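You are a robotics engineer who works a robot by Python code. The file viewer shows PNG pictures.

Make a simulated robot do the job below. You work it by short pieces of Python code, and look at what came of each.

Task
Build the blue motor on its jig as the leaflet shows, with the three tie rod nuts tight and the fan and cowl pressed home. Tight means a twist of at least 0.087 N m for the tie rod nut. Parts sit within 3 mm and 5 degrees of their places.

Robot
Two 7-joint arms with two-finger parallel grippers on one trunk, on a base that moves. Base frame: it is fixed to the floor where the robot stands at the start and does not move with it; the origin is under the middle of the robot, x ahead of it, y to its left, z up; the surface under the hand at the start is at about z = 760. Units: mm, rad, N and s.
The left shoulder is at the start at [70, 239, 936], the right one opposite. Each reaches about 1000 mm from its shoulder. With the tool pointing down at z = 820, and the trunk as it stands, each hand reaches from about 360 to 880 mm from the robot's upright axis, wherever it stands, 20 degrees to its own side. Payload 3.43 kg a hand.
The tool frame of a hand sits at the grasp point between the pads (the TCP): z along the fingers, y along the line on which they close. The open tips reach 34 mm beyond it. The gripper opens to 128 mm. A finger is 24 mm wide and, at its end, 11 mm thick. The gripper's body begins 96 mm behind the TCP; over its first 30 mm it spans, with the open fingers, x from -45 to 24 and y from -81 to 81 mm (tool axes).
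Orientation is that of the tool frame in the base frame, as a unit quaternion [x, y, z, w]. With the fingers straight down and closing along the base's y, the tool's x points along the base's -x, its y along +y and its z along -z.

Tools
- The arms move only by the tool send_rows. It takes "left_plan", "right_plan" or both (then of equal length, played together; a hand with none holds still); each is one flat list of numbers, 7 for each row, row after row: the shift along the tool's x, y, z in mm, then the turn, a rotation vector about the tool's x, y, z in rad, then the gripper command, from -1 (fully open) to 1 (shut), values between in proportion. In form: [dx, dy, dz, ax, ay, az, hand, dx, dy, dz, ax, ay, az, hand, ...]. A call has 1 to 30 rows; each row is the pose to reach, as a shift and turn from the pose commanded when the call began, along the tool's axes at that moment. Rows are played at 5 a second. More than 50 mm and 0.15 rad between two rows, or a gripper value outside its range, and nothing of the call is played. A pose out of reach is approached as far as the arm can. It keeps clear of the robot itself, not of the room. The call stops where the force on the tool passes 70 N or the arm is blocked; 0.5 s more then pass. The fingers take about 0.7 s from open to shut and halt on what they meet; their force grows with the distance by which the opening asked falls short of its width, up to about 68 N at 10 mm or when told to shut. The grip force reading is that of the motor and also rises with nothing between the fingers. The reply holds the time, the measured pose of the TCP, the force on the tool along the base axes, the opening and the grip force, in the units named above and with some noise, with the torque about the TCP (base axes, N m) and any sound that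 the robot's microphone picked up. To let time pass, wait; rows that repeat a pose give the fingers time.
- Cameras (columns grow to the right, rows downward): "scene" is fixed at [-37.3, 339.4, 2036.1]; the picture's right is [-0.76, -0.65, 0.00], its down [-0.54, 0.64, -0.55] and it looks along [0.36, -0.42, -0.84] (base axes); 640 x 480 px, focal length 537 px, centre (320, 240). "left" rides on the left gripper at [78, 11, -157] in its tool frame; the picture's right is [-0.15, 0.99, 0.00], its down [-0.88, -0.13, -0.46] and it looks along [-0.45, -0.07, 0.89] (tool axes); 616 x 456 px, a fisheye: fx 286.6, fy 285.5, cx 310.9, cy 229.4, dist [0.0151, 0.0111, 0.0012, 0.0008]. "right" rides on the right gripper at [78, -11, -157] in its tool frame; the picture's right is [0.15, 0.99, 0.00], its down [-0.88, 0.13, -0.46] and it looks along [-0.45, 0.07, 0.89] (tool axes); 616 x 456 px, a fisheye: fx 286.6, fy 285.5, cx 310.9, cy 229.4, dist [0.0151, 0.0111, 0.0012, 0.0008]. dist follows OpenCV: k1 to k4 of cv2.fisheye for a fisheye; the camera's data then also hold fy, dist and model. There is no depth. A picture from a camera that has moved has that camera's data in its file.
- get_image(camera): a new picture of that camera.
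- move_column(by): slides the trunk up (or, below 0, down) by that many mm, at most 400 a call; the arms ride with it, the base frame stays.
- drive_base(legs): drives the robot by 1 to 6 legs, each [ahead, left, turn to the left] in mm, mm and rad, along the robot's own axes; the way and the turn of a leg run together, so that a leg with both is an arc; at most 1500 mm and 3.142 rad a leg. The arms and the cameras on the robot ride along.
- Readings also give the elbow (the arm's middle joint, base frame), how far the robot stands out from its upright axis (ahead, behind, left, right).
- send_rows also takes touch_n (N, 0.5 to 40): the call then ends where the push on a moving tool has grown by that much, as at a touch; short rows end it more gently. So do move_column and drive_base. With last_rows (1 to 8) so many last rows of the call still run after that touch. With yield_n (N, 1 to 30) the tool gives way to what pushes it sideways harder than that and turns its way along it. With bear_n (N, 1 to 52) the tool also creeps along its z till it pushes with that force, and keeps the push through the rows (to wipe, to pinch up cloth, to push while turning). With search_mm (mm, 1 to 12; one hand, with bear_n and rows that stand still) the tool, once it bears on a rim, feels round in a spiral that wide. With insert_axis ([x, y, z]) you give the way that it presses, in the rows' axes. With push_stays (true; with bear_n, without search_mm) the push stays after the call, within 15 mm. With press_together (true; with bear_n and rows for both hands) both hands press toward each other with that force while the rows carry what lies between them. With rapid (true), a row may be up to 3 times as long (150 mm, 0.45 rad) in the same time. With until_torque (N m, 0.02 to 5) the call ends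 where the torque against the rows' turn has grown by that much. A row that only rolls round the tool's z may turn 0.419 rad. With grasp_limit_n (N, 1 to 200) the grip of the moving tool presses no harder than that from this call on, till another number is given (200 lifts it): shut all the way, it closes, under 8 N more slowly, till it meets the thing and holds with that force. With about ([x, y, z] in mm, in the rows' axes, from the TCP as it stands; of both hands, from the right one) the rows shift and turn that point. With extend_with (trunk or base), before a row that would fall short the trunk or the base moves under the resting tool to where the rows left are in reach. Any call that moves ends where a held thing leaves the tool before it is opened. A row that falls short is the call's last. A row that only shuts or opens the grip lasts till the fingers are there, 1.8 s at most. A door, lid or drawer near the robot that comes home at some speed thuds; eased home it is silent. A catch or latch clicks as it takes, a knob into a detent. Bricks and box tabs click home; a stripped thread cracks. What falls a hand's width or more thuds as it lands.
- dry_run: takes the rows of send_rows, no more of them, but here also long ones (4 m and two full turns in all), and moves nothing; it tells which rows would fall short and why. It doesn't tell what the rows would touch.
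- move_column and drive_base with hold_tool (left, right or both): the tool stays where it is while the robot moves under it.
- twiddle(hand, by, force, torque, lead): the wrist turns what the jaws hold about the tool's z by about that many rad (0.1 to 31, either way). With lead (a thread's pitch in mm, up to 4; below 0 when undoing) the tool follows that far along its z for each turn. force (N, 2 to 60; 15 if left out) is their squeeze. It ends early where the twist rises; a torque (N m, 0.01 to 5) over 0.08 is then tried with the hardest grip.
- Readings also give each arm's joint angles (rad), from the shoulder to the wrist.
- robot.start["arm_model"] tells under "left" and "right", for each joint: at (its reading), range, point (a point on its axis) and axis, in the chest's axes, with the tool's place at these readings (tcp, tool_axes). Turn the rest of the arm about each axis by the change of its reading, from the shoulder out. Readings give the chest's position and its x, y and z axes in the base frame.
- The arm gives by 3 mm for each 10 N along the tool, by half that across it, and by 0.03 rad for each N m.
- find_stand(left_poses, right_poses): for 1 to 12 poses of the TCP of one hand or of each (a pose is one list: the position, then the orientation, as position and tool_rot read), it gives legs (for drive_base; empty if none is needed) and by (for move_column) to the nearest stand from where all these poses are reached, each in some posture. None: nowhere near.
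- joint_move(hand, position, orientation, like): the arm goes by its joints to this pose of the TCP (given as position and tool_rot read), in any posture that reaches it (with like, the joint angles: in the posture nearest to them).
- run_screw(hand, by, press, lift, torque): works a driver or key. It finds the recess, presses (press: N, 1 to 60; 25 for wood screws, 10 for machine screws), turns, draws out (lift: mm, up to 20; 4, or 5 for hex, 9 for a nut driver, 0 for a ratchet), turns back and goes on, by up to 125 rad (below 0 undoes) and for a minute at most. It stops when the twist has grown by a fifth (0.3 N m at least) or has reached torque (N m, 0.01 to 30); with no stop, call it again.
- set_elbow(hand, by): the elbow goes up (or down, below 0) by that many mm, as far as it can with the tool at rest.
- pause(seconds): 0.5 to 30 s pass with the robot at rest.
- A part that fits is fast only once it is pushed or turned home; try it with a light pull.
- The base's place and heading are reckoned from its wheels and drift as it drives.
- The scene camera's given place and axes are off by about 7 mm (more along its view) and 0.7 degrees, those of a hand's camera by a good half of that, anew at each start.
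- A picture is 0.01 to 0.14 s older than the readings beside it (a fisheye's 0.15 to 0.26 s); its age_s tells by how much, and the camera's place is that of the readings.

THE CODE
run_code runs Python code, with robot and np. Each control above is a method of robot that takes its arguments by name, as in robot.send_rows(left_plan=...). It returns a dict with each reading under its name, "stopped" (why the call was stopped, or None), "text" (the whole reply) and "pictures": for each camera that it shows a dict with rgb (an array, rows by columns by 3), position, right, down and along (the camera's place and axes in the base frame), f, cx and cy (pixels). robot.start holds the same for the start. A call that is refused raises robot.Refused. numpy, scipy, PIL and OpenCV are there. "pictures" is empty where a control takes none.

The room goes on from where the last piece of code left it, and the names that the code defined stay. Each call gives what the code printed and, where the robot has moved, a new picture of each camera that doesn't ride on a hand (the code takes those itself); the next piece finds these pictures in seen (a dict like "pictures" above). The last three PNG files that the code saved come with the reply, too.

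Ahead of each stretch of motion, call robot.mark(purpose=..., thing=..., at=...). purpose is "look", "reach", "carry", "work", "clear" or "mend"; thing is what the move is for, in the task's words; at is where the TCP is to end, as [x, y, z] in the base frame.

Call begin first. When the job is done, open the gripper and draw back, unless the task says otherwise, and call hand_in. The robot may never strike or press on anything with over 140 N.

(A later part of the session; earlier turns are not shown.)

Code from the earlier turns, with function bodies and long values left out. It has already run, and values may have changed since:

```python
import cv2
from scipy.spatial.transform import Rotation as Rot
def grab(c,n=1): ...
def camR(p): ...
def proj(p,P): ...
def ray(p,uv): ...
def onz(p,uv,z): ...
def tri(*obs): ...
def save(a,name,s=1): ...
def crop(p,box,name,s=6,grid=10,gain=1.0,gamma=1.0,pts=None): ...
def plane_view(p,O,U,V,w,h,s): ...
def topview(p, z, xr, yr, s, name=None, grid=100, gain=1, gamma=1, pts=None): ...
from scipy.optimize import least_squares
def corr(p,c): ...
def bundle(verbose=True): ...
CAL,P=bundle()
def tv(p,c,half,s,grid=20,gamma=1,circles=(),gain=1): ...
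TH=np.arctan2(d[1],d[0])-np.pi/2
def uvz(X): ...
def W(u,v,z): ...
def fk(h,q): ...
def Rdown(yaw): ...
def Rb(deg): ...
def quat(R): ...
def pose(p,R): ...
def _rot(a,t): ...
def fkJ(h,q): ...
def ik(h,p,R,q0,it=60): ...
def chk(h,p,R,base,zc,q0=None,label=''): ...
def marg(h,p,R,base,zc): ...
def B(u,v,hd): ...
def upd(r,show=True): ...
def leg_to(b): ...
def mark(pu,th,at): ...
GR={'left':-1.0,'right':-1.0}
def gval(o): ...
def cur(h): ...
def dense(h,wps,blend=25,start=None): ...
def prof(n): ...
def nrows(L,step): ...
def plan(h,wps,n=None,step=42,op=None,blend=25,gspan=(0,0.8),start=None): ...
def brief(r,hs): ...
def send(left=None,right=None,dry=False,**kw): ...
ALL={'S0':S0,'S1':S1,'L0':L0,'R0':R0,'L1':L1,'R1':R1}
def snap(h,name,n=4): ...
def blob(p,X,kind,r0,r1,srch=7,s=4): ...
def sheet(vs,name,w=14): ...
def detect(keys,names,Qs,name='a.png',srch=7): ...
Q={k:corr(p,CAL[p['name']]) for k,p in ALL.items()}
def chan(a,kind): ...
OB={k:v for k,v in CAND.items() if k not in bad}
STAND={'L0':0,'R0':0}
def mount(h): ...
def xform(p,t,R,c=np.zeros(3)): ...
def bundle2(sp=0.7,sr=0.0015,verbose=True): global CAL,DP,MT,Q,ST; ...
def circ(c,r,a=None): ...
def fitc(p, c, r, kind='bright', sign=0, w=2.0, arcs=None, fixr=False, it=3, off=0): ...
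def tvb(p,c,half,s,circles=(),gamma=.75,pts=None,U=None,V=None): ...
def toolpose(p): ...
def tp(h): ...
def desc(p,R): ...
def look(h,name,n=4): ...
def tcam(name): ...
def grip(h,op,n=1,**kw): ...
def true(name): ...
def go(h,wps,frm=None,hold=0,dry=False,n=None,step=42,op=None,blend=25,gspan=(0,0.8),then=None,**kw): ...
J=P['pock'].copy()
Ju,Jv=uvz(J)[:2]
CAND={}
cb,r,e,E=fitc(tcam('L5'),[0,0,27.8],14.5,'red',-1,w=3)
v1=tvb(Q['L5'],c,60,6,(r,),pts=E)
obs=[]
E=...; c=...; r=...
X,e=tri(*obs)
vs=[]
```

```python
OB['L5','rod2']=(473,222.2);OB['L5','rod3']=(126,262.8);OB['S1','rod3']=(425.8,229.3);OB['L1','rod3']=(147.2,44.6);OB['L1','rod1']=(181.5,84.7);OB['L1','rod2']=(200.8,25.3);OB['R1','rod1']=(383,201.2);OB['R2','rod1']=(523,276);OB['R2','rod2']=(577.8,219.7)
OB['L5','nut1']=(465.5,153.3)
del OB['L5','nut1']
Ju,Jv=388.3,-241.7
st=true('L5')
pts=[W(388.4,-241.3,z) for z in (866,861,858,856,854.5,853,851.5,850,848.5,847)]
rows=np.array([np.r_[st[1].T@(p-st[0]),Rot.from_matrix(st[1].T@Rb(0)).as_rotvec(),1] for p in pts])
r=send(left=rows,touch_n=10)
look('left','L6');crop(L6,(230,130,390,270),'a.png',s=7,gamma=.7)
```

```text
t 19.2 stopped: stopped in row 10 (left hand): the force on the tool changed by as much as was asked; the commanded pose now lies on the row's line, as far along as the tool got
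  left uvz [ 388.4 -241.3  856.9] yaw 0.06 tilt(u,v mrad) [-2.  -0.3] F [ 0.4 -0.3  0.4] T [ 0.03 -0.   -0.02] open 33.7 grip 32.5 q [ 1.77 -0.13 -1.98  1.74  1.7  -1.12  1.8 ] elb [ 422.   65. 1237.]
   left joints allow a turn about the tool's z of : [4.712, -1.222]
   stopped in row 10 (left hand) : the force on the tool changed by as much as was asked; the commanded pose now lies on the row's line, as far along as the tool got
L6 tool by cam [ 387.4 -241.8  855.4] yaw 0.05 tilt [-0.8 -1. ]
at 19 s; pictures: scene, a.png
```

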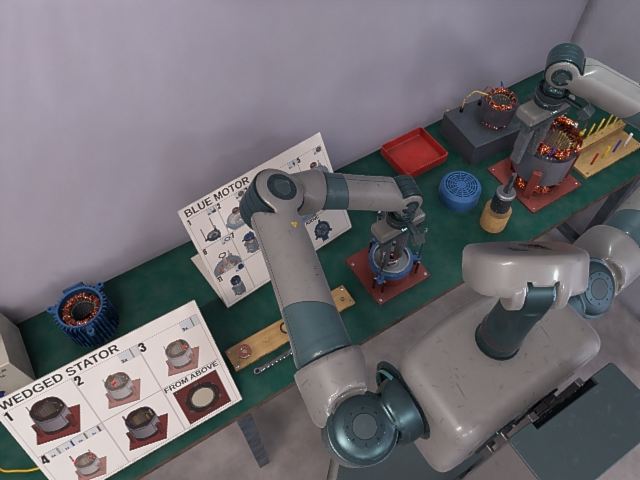

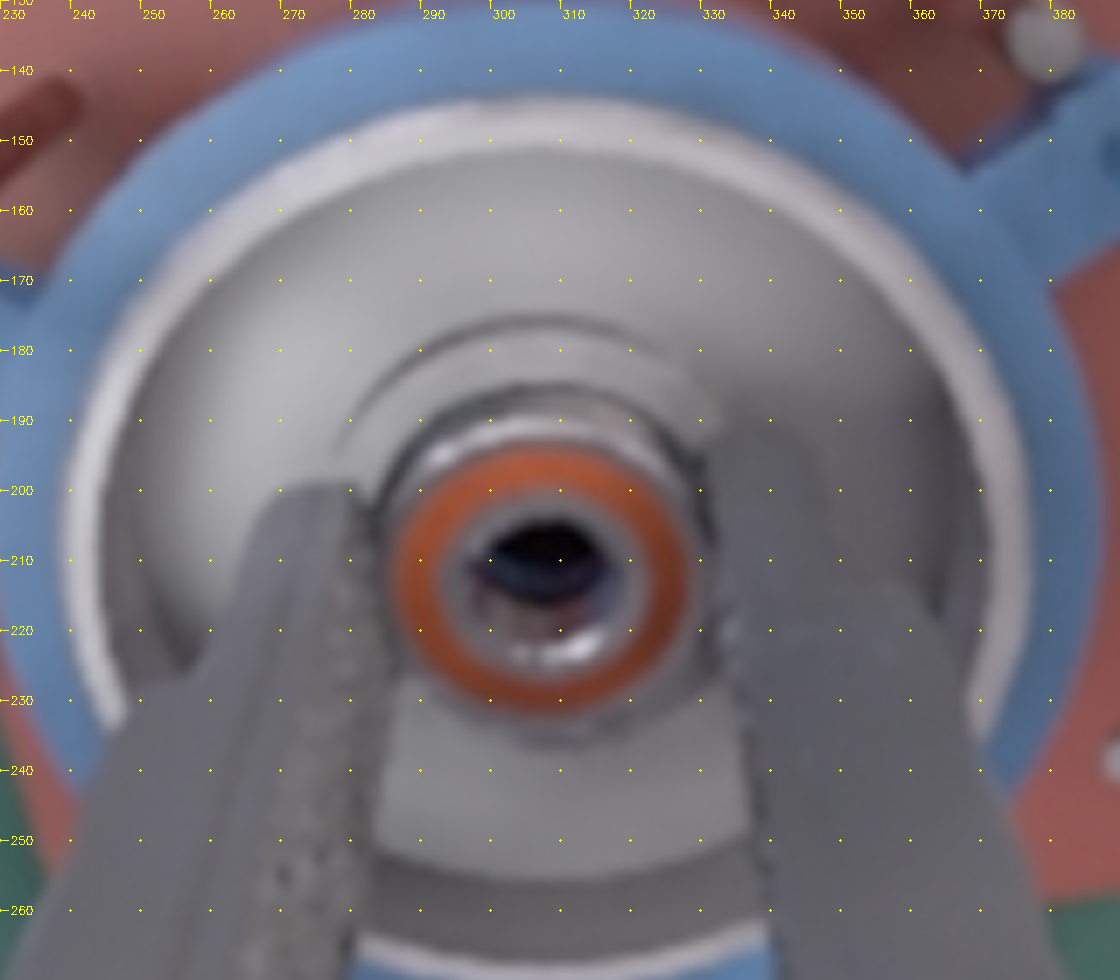

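```python
def pnp(name,lms,show=None,extra=None,srch=5,sp=1.0,sr=0.002):
    global CAND
    CAND={}; p=ALL[name]; q0=corr(p,CAL[p['name']])
    if STAND.get(name)==2: q0=xform(q0,np.r_[ST[3:5],0],Rot.from_euler('z',ST[5]).as_matrix())
    Q[name]=q0
    detect([name],lms,Q,name=show or '/tmp/_x.jpg',srch=srch)
    ob={n:uv for (k,n),uv in CAND.items()}; ob.update(extra or {})
    X=np.array([P[n] for n in ob]); U=np.array(list(ob.values())); sg=np.r_[[sp]*3,[sr]*3]
    f=lambda x:xform(q0,x[:3],Rot.from_rotvec(x[3:]).as_matrix(),q0['position'])
    def res(x):
        e=((proj(f(x),X)-U)/0.3).ravel(); return np.r_[x/sg,e/(1+(e/2.5)**2)**.25]
    s=least_squares(res,np.zeros(6),x_scale=sg); Q[name]=f(s.x); er=proj(Q[name],X)-U
    for n,e in zip(ob,er):
        if np.abs(e).max()<1: OB[name,n]=ob[n]
    print(name,'true',desc(*true(name)),{n:e.round(1).tolist() for n,e in zip(ob,er)})
pnp('L6',['psA','psB','psD','bs1','bs2'])
cb,r,e,E=fitc(tcam('L6'),[0,0,27.8],14.5,'red',-1,w=3);print('bearing in tool',cb,r,e)
t,R=true('L6');print('bearing',uvz(t+R@cb))
for k in ['L5','L6']:
    c,r,e,E=fitc(Q[k],W(Ju,Jv,826.9),49.5,'grey',1,w=2);print(k,'spigot',uvz(c),r,e)
    c,r,e,E=fitc(Q[k],W(Ju,Jv,826.9),45,'lum',1,w=2);print(k,'spigot in',uvz(c),r,e)
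```

```text
L6 true [ 388.2 -241.4  853.8] yaw 0.01 tilt [-0.8 -0.7] {'psA': [-0.3, -0.4], 'psB': [0.2, 0.0], 'psD': [0.1, 0.1], 'bs1': [0.1, 0.0], 'bs2': [-0.1, 0.1]}
bearing in tool [ 0.35  -0.511 27.8  ] 14.610431372498935 0.15077717275133828
bearing [ 387.8 -241.9  826. ]
L5 spigot [ 388.2 -241.6  826.9] 49.746770757838064 0.1912434387921529
L5 spigot in [ 388.8 -242.   826.9] 45.288761230119746 0.0976466275658332
L6 spigot [ 388.2 -241.5  826.9] 49.73784280756749 0.09897163189542368
L6 spigot in [ 388.8 -241.8  826.9] 45.286119535840854 0.09890073155123957
at 19 s; pictures: none, as the robot has not moved
```

```python
mark('work','bearing',W(Ju,Jv,850))
r=send(left=np.array([[0,0,0,0,0,0,1]]*3),bear_n=20,search_mm=2)
look('left','L7');pnp('L7',['psA','psB','psD','bs1','bs2']);crop(L7,(230,130,390,270),'a.png',s=7,gamma=.7)
cb,r,e,E=fitc(tcam('L7'),[0,0,27.8],14.5,'red',-1,w=3);print('bearing in tool',cb,r,e)
```

```text
t 36.5 stopped: None
  left uvz [ 386.7 -240.1  856.2] yaw -0.77 tilt(u,v mrad) [-1.7 -2.3] F [ 0.8 -4.1  8.2] T [0.01 0.   0.25] open 33.7 grip 33.0 q [ 1.74 -0.12 -1.94  1.75  1.67 -1.16  1.79] elb [ 423.   73. 1225.]
   left_mean force : [0.19, -0.35, 7.63]
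   right_mean force : [-0.03, -0.02, 0.0]
   left joints allow a turn about the tool's z of : [4.712, -1.222]
   the left tool went since the first touch : [-1.6, 0.5, 0.0]
L7 tool by cam [ 385.8 -241.9  855.7] yaw -0.76 tilt [ 0.1 -0.7]
L7 true [ 386.7 -241.9  853.8] yaw -0.83 tilt [0.8 0.1] {'psA': [-0.4, -0.4], 'psB': [0.1, 0.1], 'psD': [0.2, 0.1], 'bs1': [0.2, 0.3], 'bs2': [-0.1, -0.0]}
bearing in tool [ 0.11  -0.592 27.8  ] 14.524415935451213 0.1534999797265888
at 36 s; pictures: scene, a.png
```

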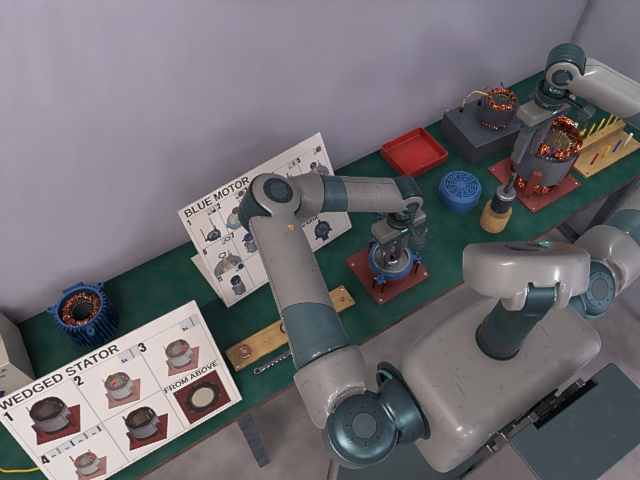

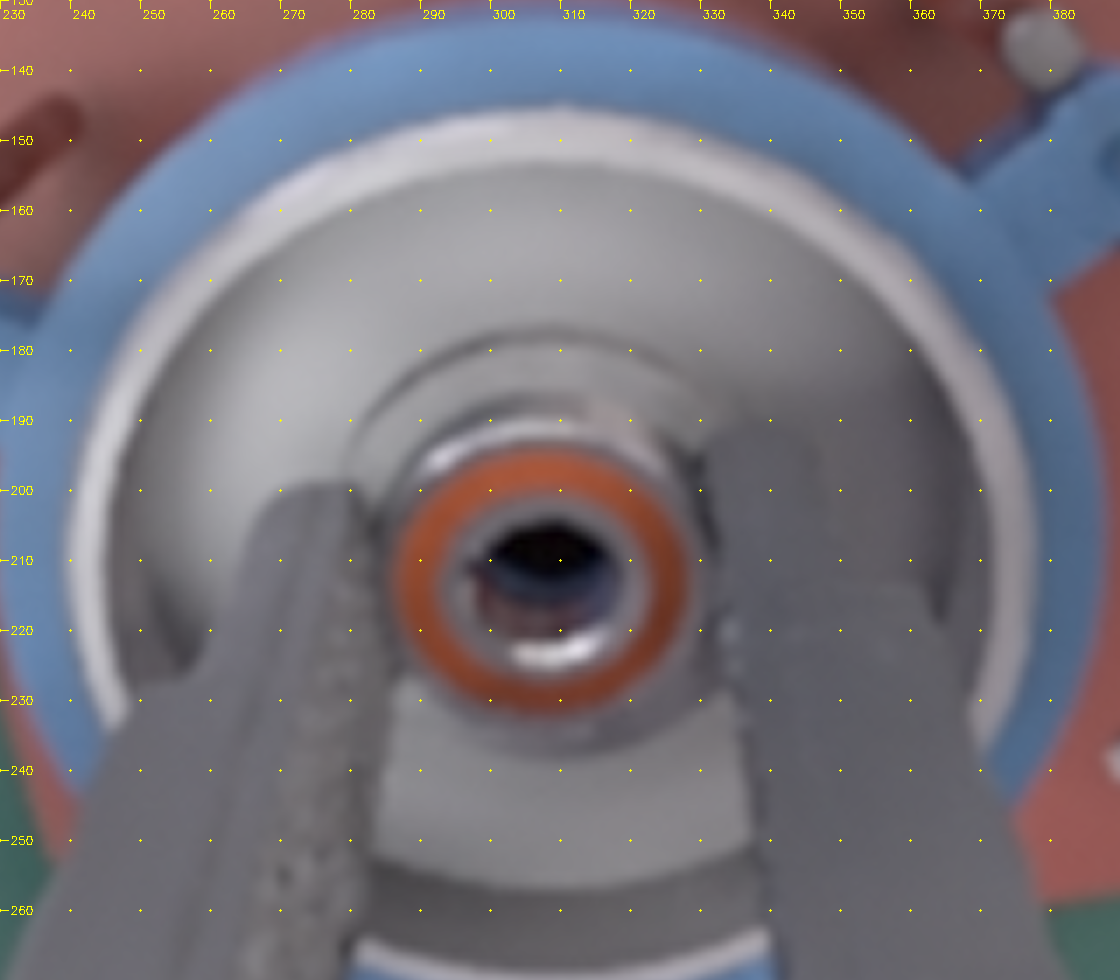

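```python
look('right','R7',6); crop(R7,(460,150,616,300),'b.png',s=7,gamma=.6); save(L7['rgb'],'a.png',2)
for k in ['L6','L7']:
    c,r,e,E=fitc(Q[k],W(Ju,Jv,826.9),49.5,'grey',1,w=2);print(k,'spigot',uvz(c),r,e)
    c,r,e,E=fitc(Q[k],W(Ju,Jv,826.9),45,'lum',1,w=2);print(k,'spigot in',uvz(c),r,e)
for z in (814,816,818,820):
  for k in ['L5','L6','L7']:
    c,r,e,E=fitc(Q[k],W(Ju,Jv,z),24,'lum',-1,w=1.5,arcs=[(130,230)],off=TH);print(z,k,'boss',uvz(c),round(r,2),round(uvz(c)[0]-r,2))
bundle2(sp=1.0,sr=0.002)
save(np.hstack([tvb(Q[k],W(Ju,Jv,816.5),40,6,(18,24)) for k in ['L2','R2','R0']]),'c.png')
```

```text
R7 tool by cam [ 355.5 -586.3 1081.1] yaw 0.16 tilt [ 5.9 -0.1]
L6 spigot [ 388.2 -241.5  826.9] 49.73784280756749 0.09897163189542368
L6 spigot in [ 388.8 -241.8  826.9] 45.286119535840854 0.09890073155123957
L7 spigot [ 388.1 -241.6  826.9] 49.689935989086536 0.11175156880715775
L7 spigot in [ 388.8 -241.9  826.9] 45.27451686282227 0.0975713042216455
814 L5 boss [ 388.4 -241.9  814. ] 23.09 365.31
814 L6 boss [ 388.5 -241.7  814. ] 23.2 365.3
814 L7 boss [ 388.6 -241.8  814. ] 23.31 365.29
816 L5 boss [ 387.6 -241.8  816. ] 22.9 364.7
816 L6 boss [ 387.6 -241.6  816. ] 22.95 364.65
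816 L7 boss [ 387.8 -241.6  816. ] 23.13 364.67
818 L5 boss [ 386.9 -241.6  818. ] 22.68 364.22
818 L6 boss [ 386.8 -241.5  818. ] 22.7 364.1
818 L7 boss [ 387.  -241.5  818. ] 22.89 364.11
820 L5 boss [ 386.2 -241.5  820. ] 22.47 363.73
820 L6 boss [ 386.  -241.3  820. ] 22.45 363.55
820 L7 boss [ 386.2 -241.4  820. ] 22.67 363.53
rms 0.18410005930074175 stand [ 0.016 -0.914 -0.001  0.    -0.     0.   ] fing [-0.453 -0.019]
left [  77.147   12.248 -157.395] -> [  80.968   14.016 -155.427] [-4.341  0.531 -4.839]
right [  77.921  -10.834 -156.762] -> [  74.199  -12.864 -158.541] [-1.654 -1.953  4.078]
L0 [-0.   0.5 -0. ] [ 1.2 -0.4  0.5] tcp-cam [ 0.3 -0.1 -0.5]
L1 [ 0.4 -0.   0.6] [-0.1 -0.   0.3] tcp-cam [-1.7 -2.6 -0.2]
L2 [-0.8 -0.8 -1.5] [ 0.7  1.4 -0.6] tcp-cam [-1.  -1.  -1.2]
L3 [ 0.6 -0.4  1.3] [0.6 0.8 0.5] tcp-cam [ 0.7  0.8 -0.8]
L4 [-1.1 -0.1 -0.3] [-1.6 -0.5  1.3] tcp-cam [-0.2  1.1 -0.1]
L5 [-0.5  0.5  1.4] [-1.7 -1.9 -0.6] tcp-cam [-0.2 -0.3  0.5]
L6 [ 0.5  0.3 -0.6] [ 0.1  0.2 -0.2] tcp-cam [1.1 0.1 1.5]
L7 [ 0.6  0.1 -0.9] [ 0.5 -0.3 -0.8] tcp-cam [1.2 2.  0.6]
R0 [ 0.1 -0.6 -0.3] [-0.2 -0.  -0.8] tcp-cam [ 1.6 -1.6 -0.6]
R1 [0.  0.2 0.6] [ 1.6 -0.5 -0.3] tcp-cam [0.1 0.3 0.9]
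R2 [ 0.1  0.2 -0.3] [ 0.   0.6 -0.6] tcp-cam [-0.   0.2 -0.2]
{'psA': [453.3, -167.0, 764.5], 'psB': [323.4, -166.8, 764.2], 'psD': [323.5, -316.5, 765.2], 'bs1': [405.3, -99.0, 766.5], 'bs2': [361.5, -98.9, 766.1], 'bs3': [404.9, 235.0, 766.9], 'bs4': [361.4, 235.2, 766.7], 'brg1': [383.6, 143.3, 776.5], 'brg2': [383.5, 203.3, 776.7], 'shL1': [551.2, -449.5, 771.8], 'shL3': [655.3, -381.9, 769.3], 'hL1': [692.9, 433.4, 861.4], 'hL2': [584.2, 494.3, 861.1], 'hL3': [691.3, 558.9, 860.6], 'shH': [583.2, -386.3, 784.5], 'jigH': [388.6, -241.7, 809.7], 'shL2': [543.6, -326.3, 769.6], 'psC': [453.6, -316.4, 765.6], 'nut1': [377.4, -82.6, 771.5], 'nut2': [382.5, -45.6, 771.4], 'nut3': [383.6, -16.6, 771.8], 'rod1': [460.3, -242.5, 951.2], 'rod2': [351.9, -179.4, 952.4], 'wr': [326.5, 198.7, 763.5], 'pock': [388.3, -241.6, 817.5], 'rod3': [352.5, -303.8, 951.4]}
big []
at 36 s; pictures: b.png, a.png, c.png
```

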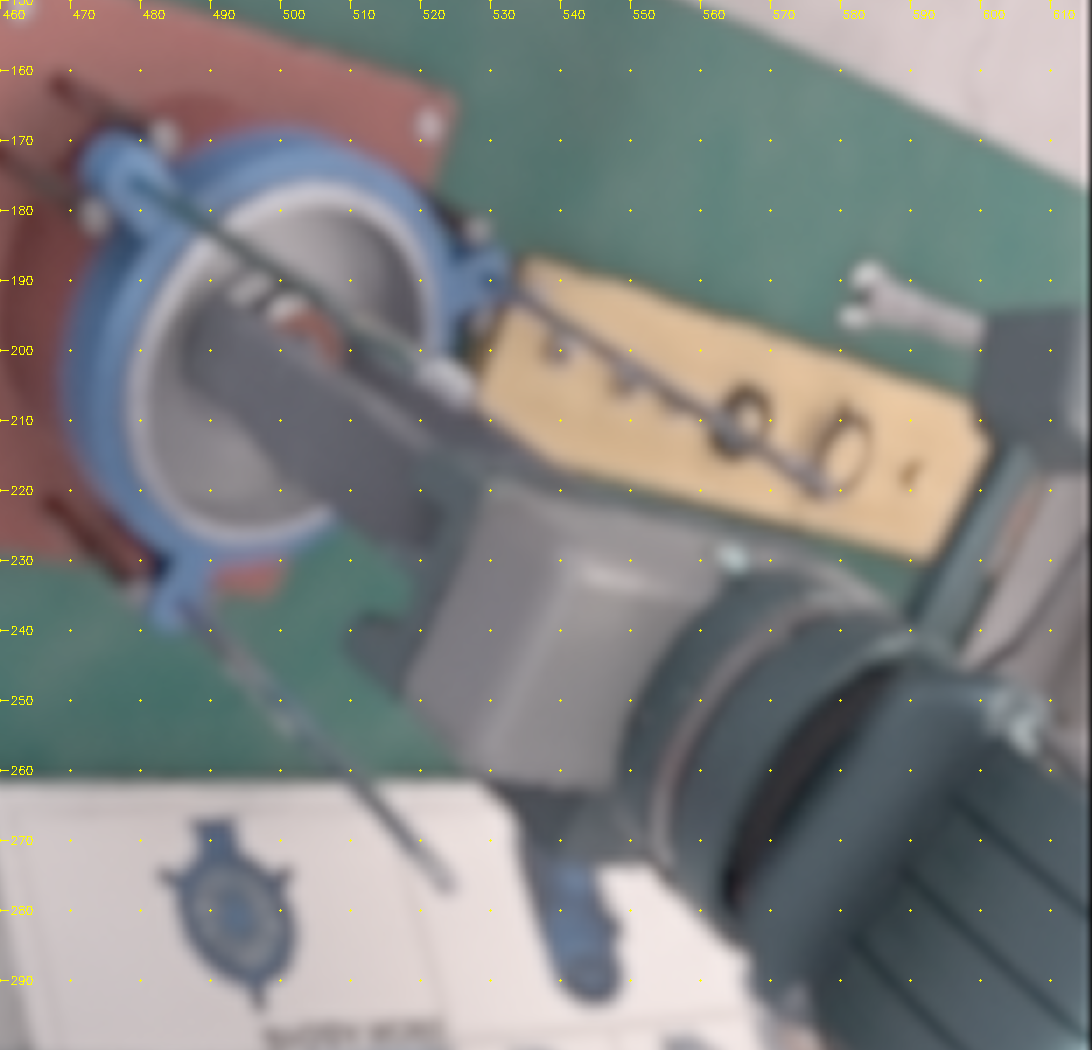

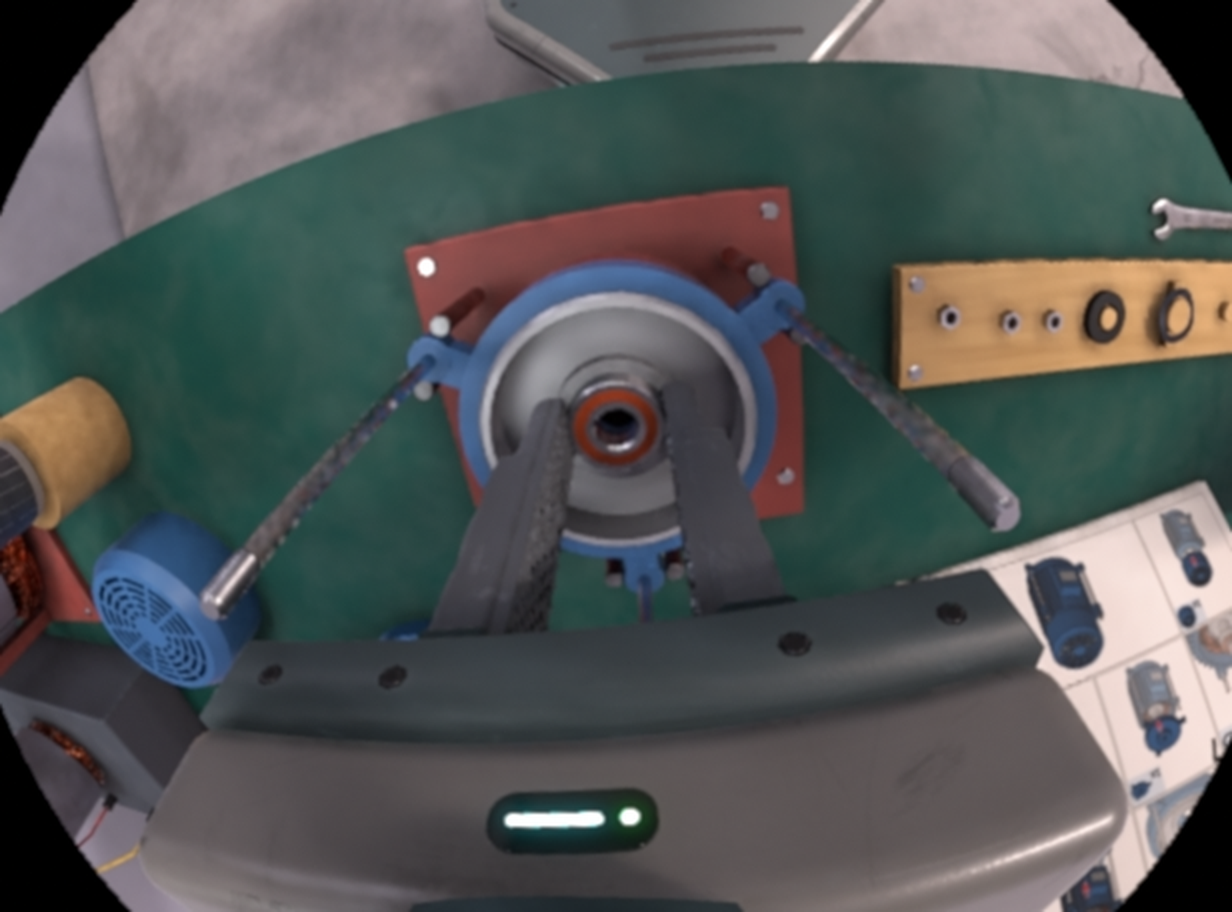

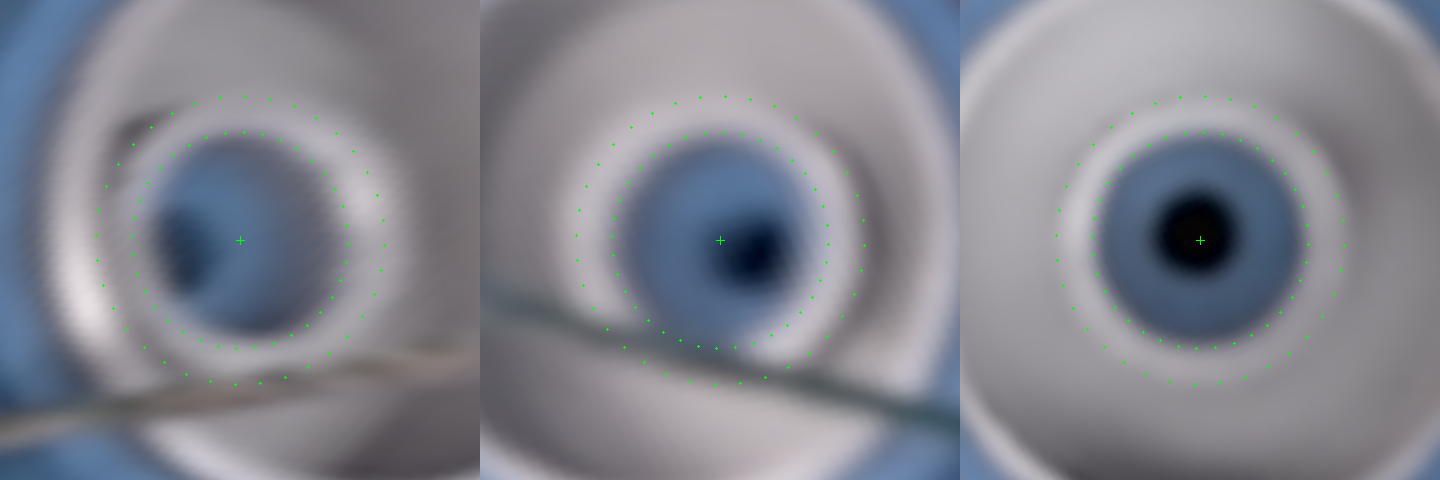

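```python
vs=[]
for k in ['L2','R2']:
    for z in (815,817.5,820):
        vs.append(tvb(Q[k],W(388.4,-241.7,z),32,7,(17.8,23),gamma=1.2))
sheet(vs,'a.png',3)
print(desc(*true('L7')),desc(*true('L4')))
for z in (815,817.5,820):
    for k,arc in (('L2',(200,340)),('L2',(20,160)),('R2',(20,160)),('R2',(200,340)),('R0',(0,360)),('L5',(100,260))):
        c,r,e,E=fitc(Q[k],W(388.4,-241.7,z),17.8,'lum',1,w=4,arcs=[arc],off=TH,fixr=True); print(z,k,arc,uvz(c),round(e,2))
save(np.hstack([crop(ALL[k],(272,165,345,245),None,s=7,gamma=1,grid=0) for k in ['L5','L6','L7']]),'b.png')
```

```text
[ 386.4 -241.7  854.8] yaw -0.81 tilt [ 0.3 -0.2] [383.3 143.4 804.4] yaw 0.19 tilt [3.8 0.5]
815 L2 (200, 340) [ 389.  -244.2  815. ] 0.36
815 L2 (20, 160) [ 390.5 -247.3  815. ] 0.2
815 R2 (20, 160) [ 388.4 -240.1  815. ] 0.01
815 R2 (200, 340) [ 389.2 -238.3  815. ] 0.35
815 R0 (0, 360) [ 388.3 -241.7  815. ] 0.19
815 L5 (100, 260) [ 388.3 -241.9  815. ] 0.01
817.5 L2 (200, 340) [ 387.8 -239.5  817.5] 0.29
817.5 L2 (20, 160) [ 389.4 -242.9  817.5] 0.22
817.5 R2 (20, 160) [ 387.7 -242.3  817.5] 0.02
817.5 R2 (200, 340) [ 388.6 -240.2  817.5] 0.45
817.5 R0 (0, 360) [ 388.6 -241.3  817.5] 0.18
817.5 L5 (100, 260) [ 387.6 -241.8  817.5] 0.01
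820 L2 (200, 340) [ 386.8 -234.5  820. ] 0.24
820 L2 (20, 160) [ 388.2 -238.5  820. ] 0.23
820 R2 (20, 160) [ 387.  -244.5  820. ] 0.03
820 R2 (200, 340) [ 387.9 -242.2  820. ] 0.42
820 R0 (0, 360) [ 388.9 -241.   820. ] 0.2
820 L5 (100, 260) [ 386.9 -241.6  820. ] 0.01
at 36 s; pictures: a.png, b.png
```

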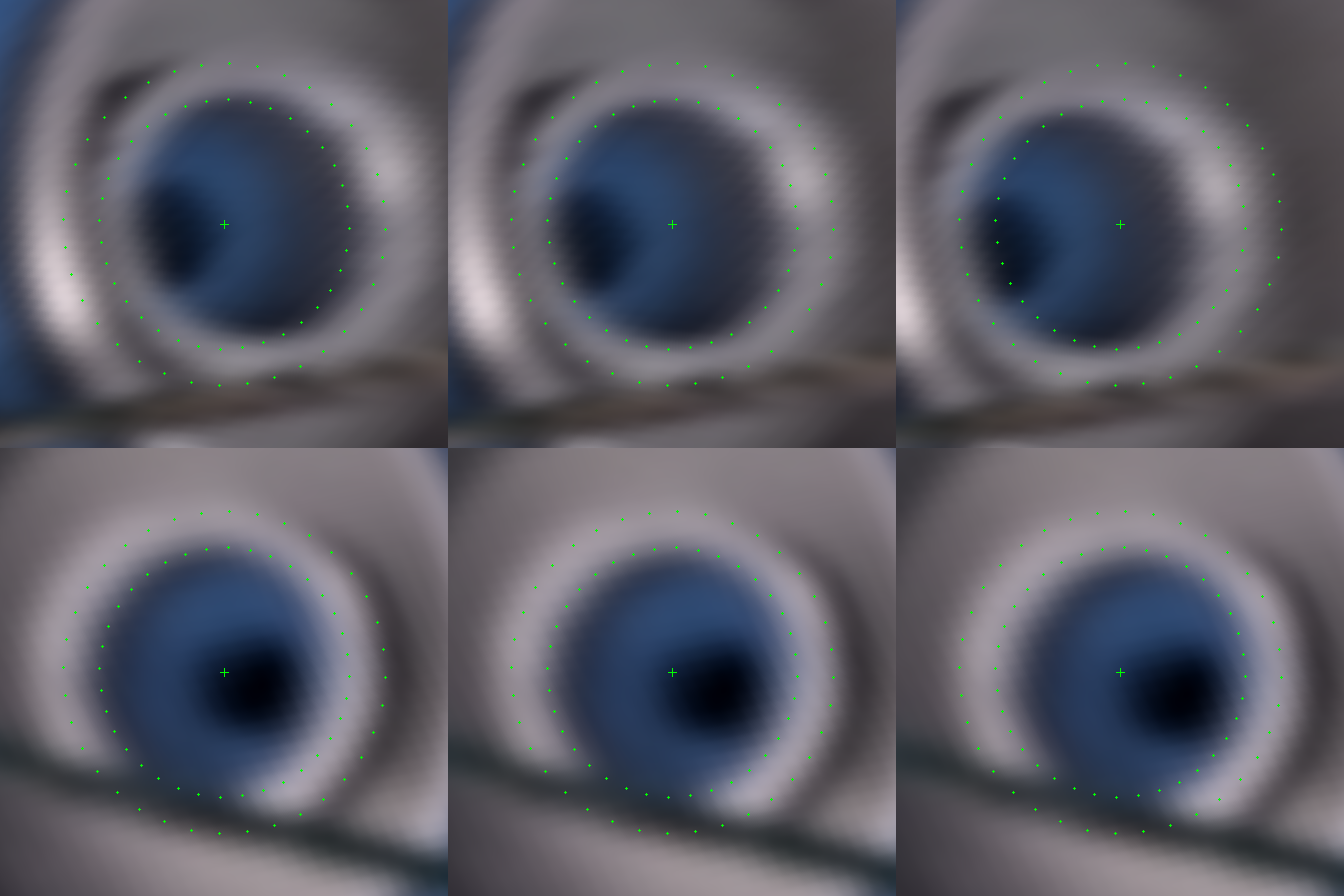

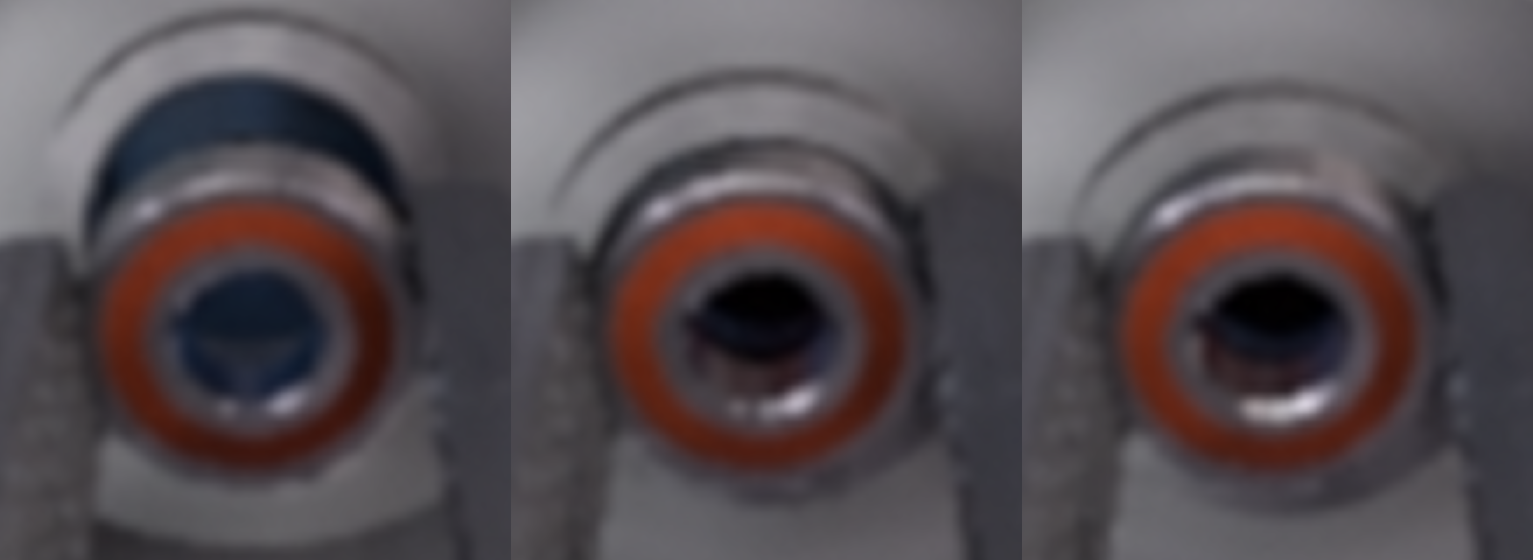

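```python
def nudge(h,du,dv,dz,rot=(0,0,0),n=1,hold=0,op=None,**kw):
    R=cur(h)[1]; g=GR[h] if op is None else gval(op)
    rows=[np.r_[R.T@W(du,dv,dz)*(i+1)/n,R.T@W(*rot)*(i+1)/n,g] for i in range(n)]; rows+=[rows[-1]]*hold
    return send(**{h:np.array(rows)},**kw)
JL=['psA','psB','psD','bs1','bs2']
mark('mend','bearing',W(388.5,-241.3,855))
nudge('left',2.3,-0.1,3.0,rot=(0,0,0.012))
look('left','L8');pnp('L8',JL);crop(L8,(260,150,360,260),'a.png',s=8,gamma=.8)
```

```text
t 37.1 stopped: None
  left uvz [ 388.1 -239.3  856.9] yaw 0.52 tilt(u,v mrad) [-3.6 -2.6] F [-1.3 -1.3  1.1] T [-0.01  0.05  0.  ] open 33.7 grip 32.8 q [ 1.74 -0.11 -1.94  1.74  1.68 -1.16  1.81] elb [ 422.   73. 1225.]
   left joints allow a turn about the tool's z of : [4.712, -1.222]
L8 tool by cam [ 387.  -238.5  857.2] yaw 0.57 tilt [-2.9 -1.6]
L8 true [ 388.  -240.3  855. ] yaw 0.09 tilt [-2.8 -2. ] {'psA': [-0.9, -0.1], 'psB': [0.3, -0.2], 'psD': [0.3, -1.6], 'bs1': [-0.6, 0.4], 'bs2': [0.0, 0.5]}
at 37 s; pictures: scene, a.png
```

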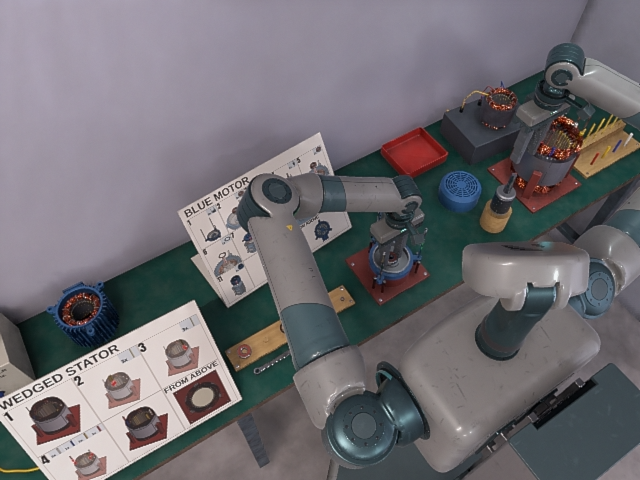

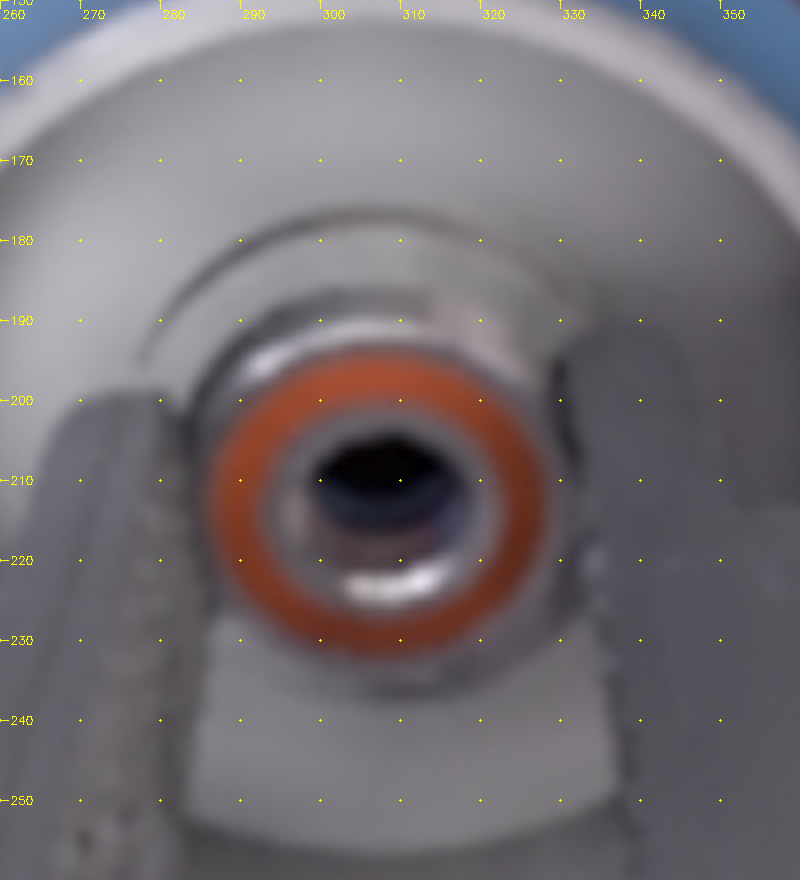

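```python
def spig(k):
    c1=fitc(Q[k],W(Ju,Jv,827.5),49.7,'grey',1,w=2)[0]; c2=fitc(Q[k],W(Ju,Jv,827.5),45.2,'lum',1,w=2)[0]; return (c1+c2)/2
look('left','L8',6);pnp('L8',JL,show='b.png');crop(L8,(260,150,360,260),'a.png',s=8,gamma=.8)
for k in ['L6','L7','L8']:
    cb,r,e,E=fitc(tcam(k),[0,0,27.8],14.5,'red',-1,w=3);cb2,r2,e,E=fitc(tcam(k),[0,0,27.8],10.5,'red',1,w=2);t,R=true(k);print(k,cb,r,cb2,r2,'bearing',uvz(t+R@cb),'spigot',uvz(spig(k)))
```

```text
L8 tool by cam [ 387.  -238.5  857.2] yaw 0.57 tilt [-2.9 -1.6]
L8 true [ 388.  -240.3  855. ] yaw 0.09 tilt [-2.8 -2. ] {'psA': [-0.8, -0.1], 'psB': [0.3, -0.1], 'psD': [0.2, -1.6], 'bs1': [-0.6, 0.4], 'bs2': [-0.0, 0.5]}
L6 [ 0.372 -0.44  27.8  ] 14.59401062629387 [-0.621 -0.049 27.8  ] 10.703087385747054 bearing [ 387.5 -241.7  827.1] spigot [ 388.4 -241.5  827.5]
L7 [ 0.137 -0.539 27.8  ] 14.523423763782278 [-0.727 -0.025 27.8  ] 10.64632275941036 bearing [ 386.3 -242.3  827. ] spigot [ 388.4 -241.6  827.5]
L8 [ 0.163 -0.474 27.8  ] 14.525006651900112 [-0.72  -0.072 27.8  ] 10.65918429287453 bearing [ 387.7 -240.8  827.3] spigot [ 389.3 -241.3  827.5]
at 37 s; pictures: b.png, a.png
```

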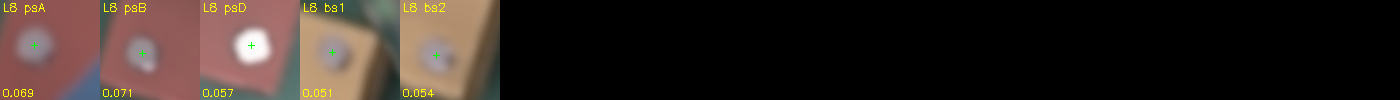

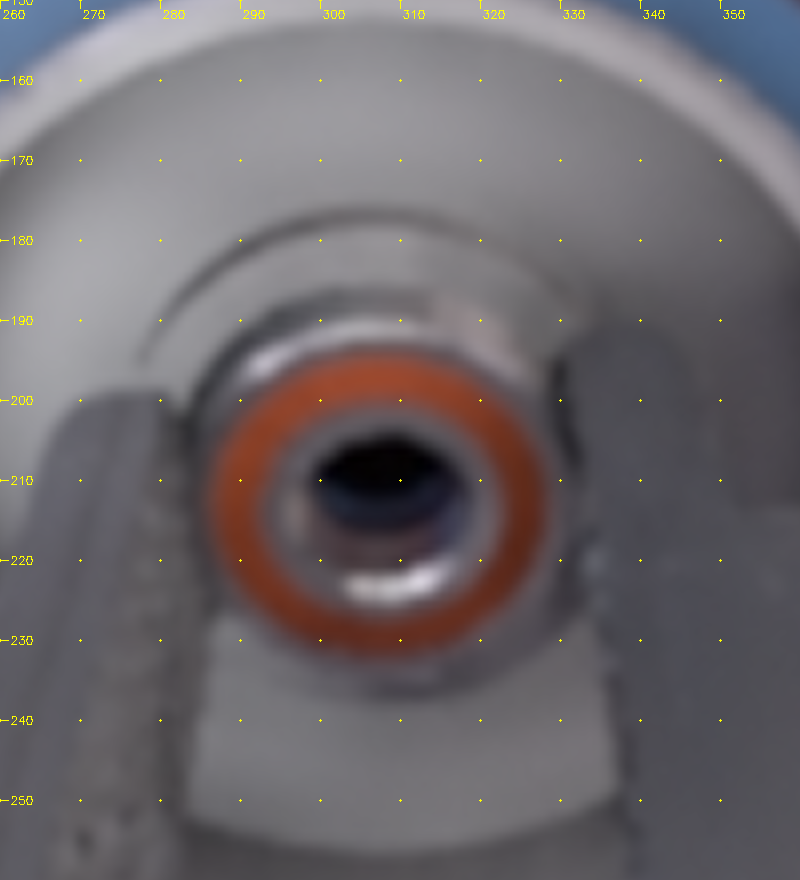

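```python
def settle(hs=('left',),t=0.5):
    r=upd(robot.pause(seconds=t),False); brief(r,hs); return r
settle()
look('left','L8',6);pnp('L8',JL,sp=1.5,sr=0.003);crop(L8,(260,150,360,260),'a.png',s=8,gamma=.8)
def brg(k,z=27.8):
    cb=fitc(tcam(k),[0,0,z],14.5,'red',-1,w=3)[0];cb2=fitc(tcam(k),[0,0,z],10.5,'red',1,w=2)[0];cb=(cb+cb2)/2;t,R=true(k);return cb,t+R@cb
print(brg('L8')[0],uvz(brg('L8')[1]),uvz(spig('L8')))
```

```text
t 37.6 stopped: None
  left uvz [ 388.4 -239.4  856.9] yaw 0.74 tilt(u,v mrad) [-1.6 -2.3] F [-1.3 -0.8  0.4] T [ 0.01  0.   -0.04] open 33.7 grip 32.6 q [ 1.74 -0.11 -1.94  1.74  1.68 -1.16  1.81] elb [ 422.   73. 1225.]
   left_mean force : [-1.09, -0.75, 0.89]
   right_mean force : [0.32, 0.01, 0.44]
L8 tool by cam [ 387.3 -238.7  857.2] yaw 0.72 tilt [-2.2 -1.5]
L8 true [ 388.4 -239.8  855.5] yaw 0.62 tilt [-0.5 -2.2] {'psA': [0.1, 0.2], 'psB': [-0.1, -0.1], 'psD': [0.2, -0.1], 'bs1': [-0.1, 0.0], 'bs2': [-0.1, -0.0]}
[-0.387 -0.226 27.8  ] [ 388.7 -240.1  827.7] [ 388.7 -241.5  827.5]
at 38 s; pictures: scene, a.png
```

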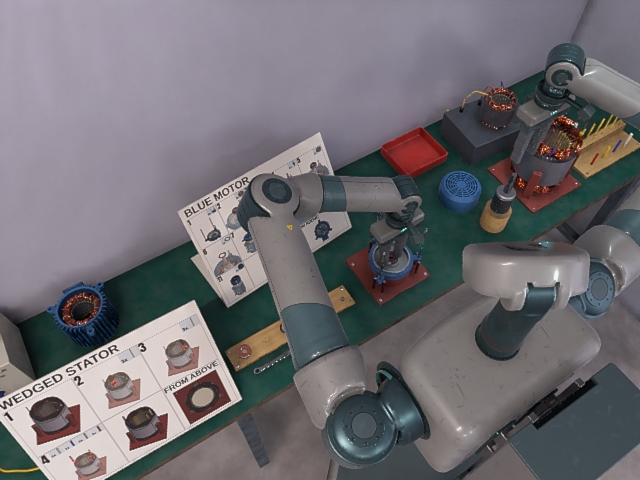

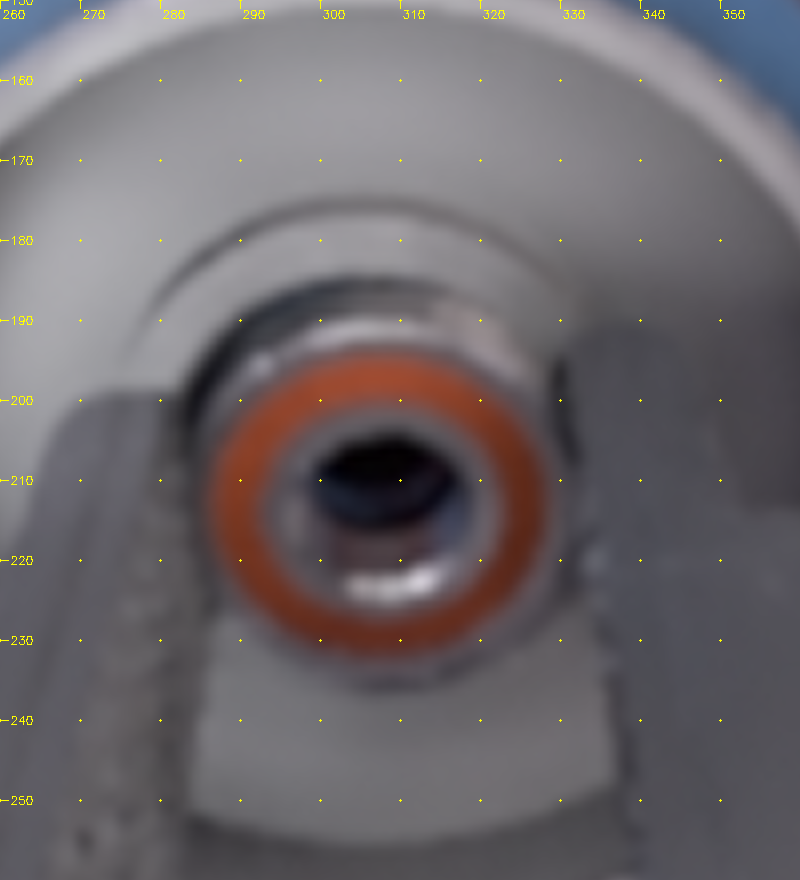

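```python
R=cur('left')[1]
rows=np.array([np.r_[R.T@W(-0.45,-1.5,dz),0,0,0,1] for dz in (0.5,0.3,-1.5,-3.5,-5.5,-7,-7,-7)])
send(left=rows)
look('left','L9',6);pnp('L9',JL,sp=1.5,sr=0.003);crop(L9,(260,150,360,260),'a.png',s=8,gamma=.8)
print(brg('L9')[0],uvz(brg('L9')[1]),uvz(spig('L9')))
```

```text
t 39.2 stopped: None
  left uvz [ 388.9 -240.   856.6] yaw 0.74 tilt(u,v mrad) [ 0.3 -2. ] F [-0.5  0.6 14.1] T [0.26 0.01 0.03] open 33.7 grip 32.3 q [ 1.73 -0.12 -1.94  1.74  1.67 -1.16  1.81] elb [ 425.   72. 1227.]
   left_mean force : [-0.15, 2.3, 14.13]
   right_mean force : [0.15, 0.1, -0.13]
   left joints allow a turn about the tool's z of : [4.712, -1.222]
L9 tool by cam [ 387.6 -240.9  855.7] yaw 0.74 tilt [-1.1 -0.6]
L9 true [ 387.8 -241.6  855. ] yaw 0.64 tilt [-0.3  0.1] {'psA': [-0.0, 0.0], 'psB': [-0.1, -0.3], 'psD': [0.2, 0.0], 'bs1': [0.0, 0.3], 'bs2': [-0.1, 0.0]}
[-0.264 -0.188 27.8  ] [ 388.1 -241.7  827.2] [ 388.5 -241.7  827.5]
at 39 s; pictures: scene, a.png
```

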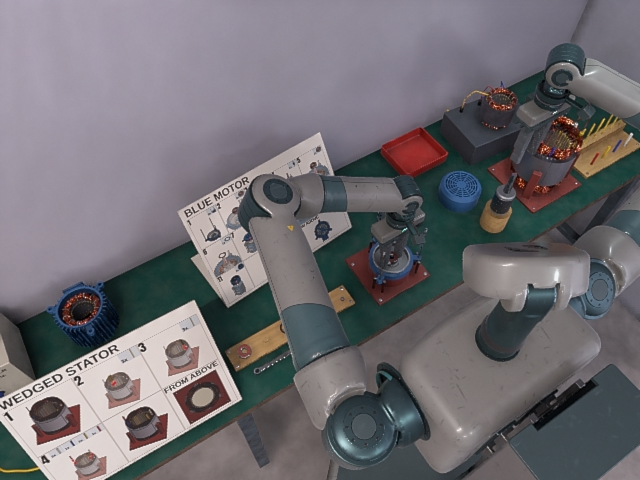

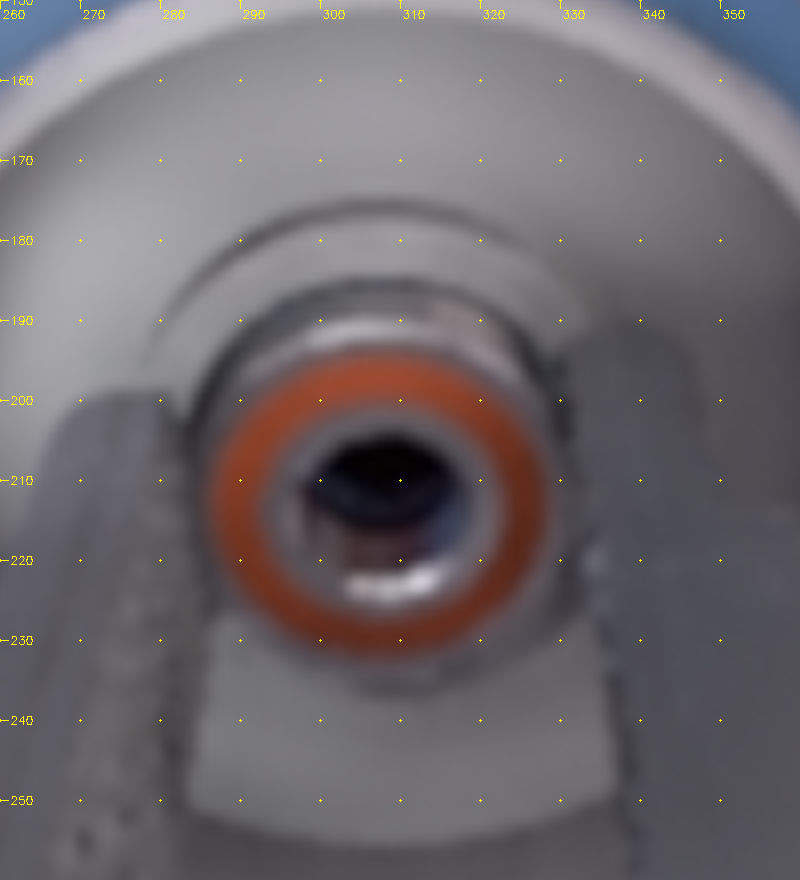

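```python
mark('clear','bearing',W(388.2,-241.5,856))
R=cur('left')[1]
rows=np.array([np.r_[R.T@W(0.3,0.1,3.0),0,0,0,g] for g in (1,gval(39),gval(39),gval(39),gval(39))])
send(left=rows)
look('left','L10',6);pnp('L10',JL,sp=1.5,sr=0.003);crop(L10,(260,150,360,260),'a.png',s=8,gamma=.8)
for z in (827,823,820):
    print(z,[ (uvz(c),round(r,2)) for c,r,e,E in (fitc(Q['L10'],W(Ju,Jv,z),14.5,'red',-1,w=3),fitc(Q['L10'],W(Ju,Jv,z),10.6,'red',1,w=3))])
look('right','R10',6); save(np.hstack([crop(ALL[k],(470,170,530,230),None,s=10,gamma=.6) for k in ('R7','R10')]),'b.png')
```

```text
t 40.5 stopped: None
  left uvz [ 388.9 -241.   855.8] yaw 0.74 tilt(u,v mrad) [ 0.3 -2. ] F [-0.5  0.2 10.2] T [-0.01 -0.    0.01] open 39.1 grip 0.1 q [ 1.73 -0.12 -1.94  1.74  1.67 -1.16  1.81] elb [ 424.   69. 1225.]
   left_mean force : [-0.3, -0.03, 9.69]
   right_mean force : [0.19, 0.16, -0.33]
   left joints allow a turn about the tool's z of : [4.712, -1.222]
L10 tool by cam [ 388.9 -241.3  855.9] yaw 0.67 tilt [-0.3 -0.5]
L10 true [ 388.4 -242.2  854.7] yaw 0.66 tilt [-1.3 -1.5] {'psA': [-0.0, 0.1], 'psB': [0.0, -0.1], 'psD': [0.0, 0.1], 'bs1': [-0.3, -0.1], 'bs2': [0.2, 0.0]}
827 [(array([ 385.2, -241. ,  827. ]), np.float64(13.89)), (array([ 385.7, -240.7,  827. ]), np.float64(10.28))]
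823 [(array([ 386.8, -241.3,  823. ]), np.float64(14.2)), (array([ 387.4, -240.9,  823. ]), np.float64(10.5))]
820 [(array([ 388.1, -241.5,  820. ]), np.float64(14.43)), (array([ 388.7, -241.1,  820. ]), np.float64(10.67))]
R10 tool by cam [ 355.6 -585.8 1081.4] yaw 0.18 tilt [ 5.6 -0.3]
at 41 s; pictures: scene, a.png, b.png
```

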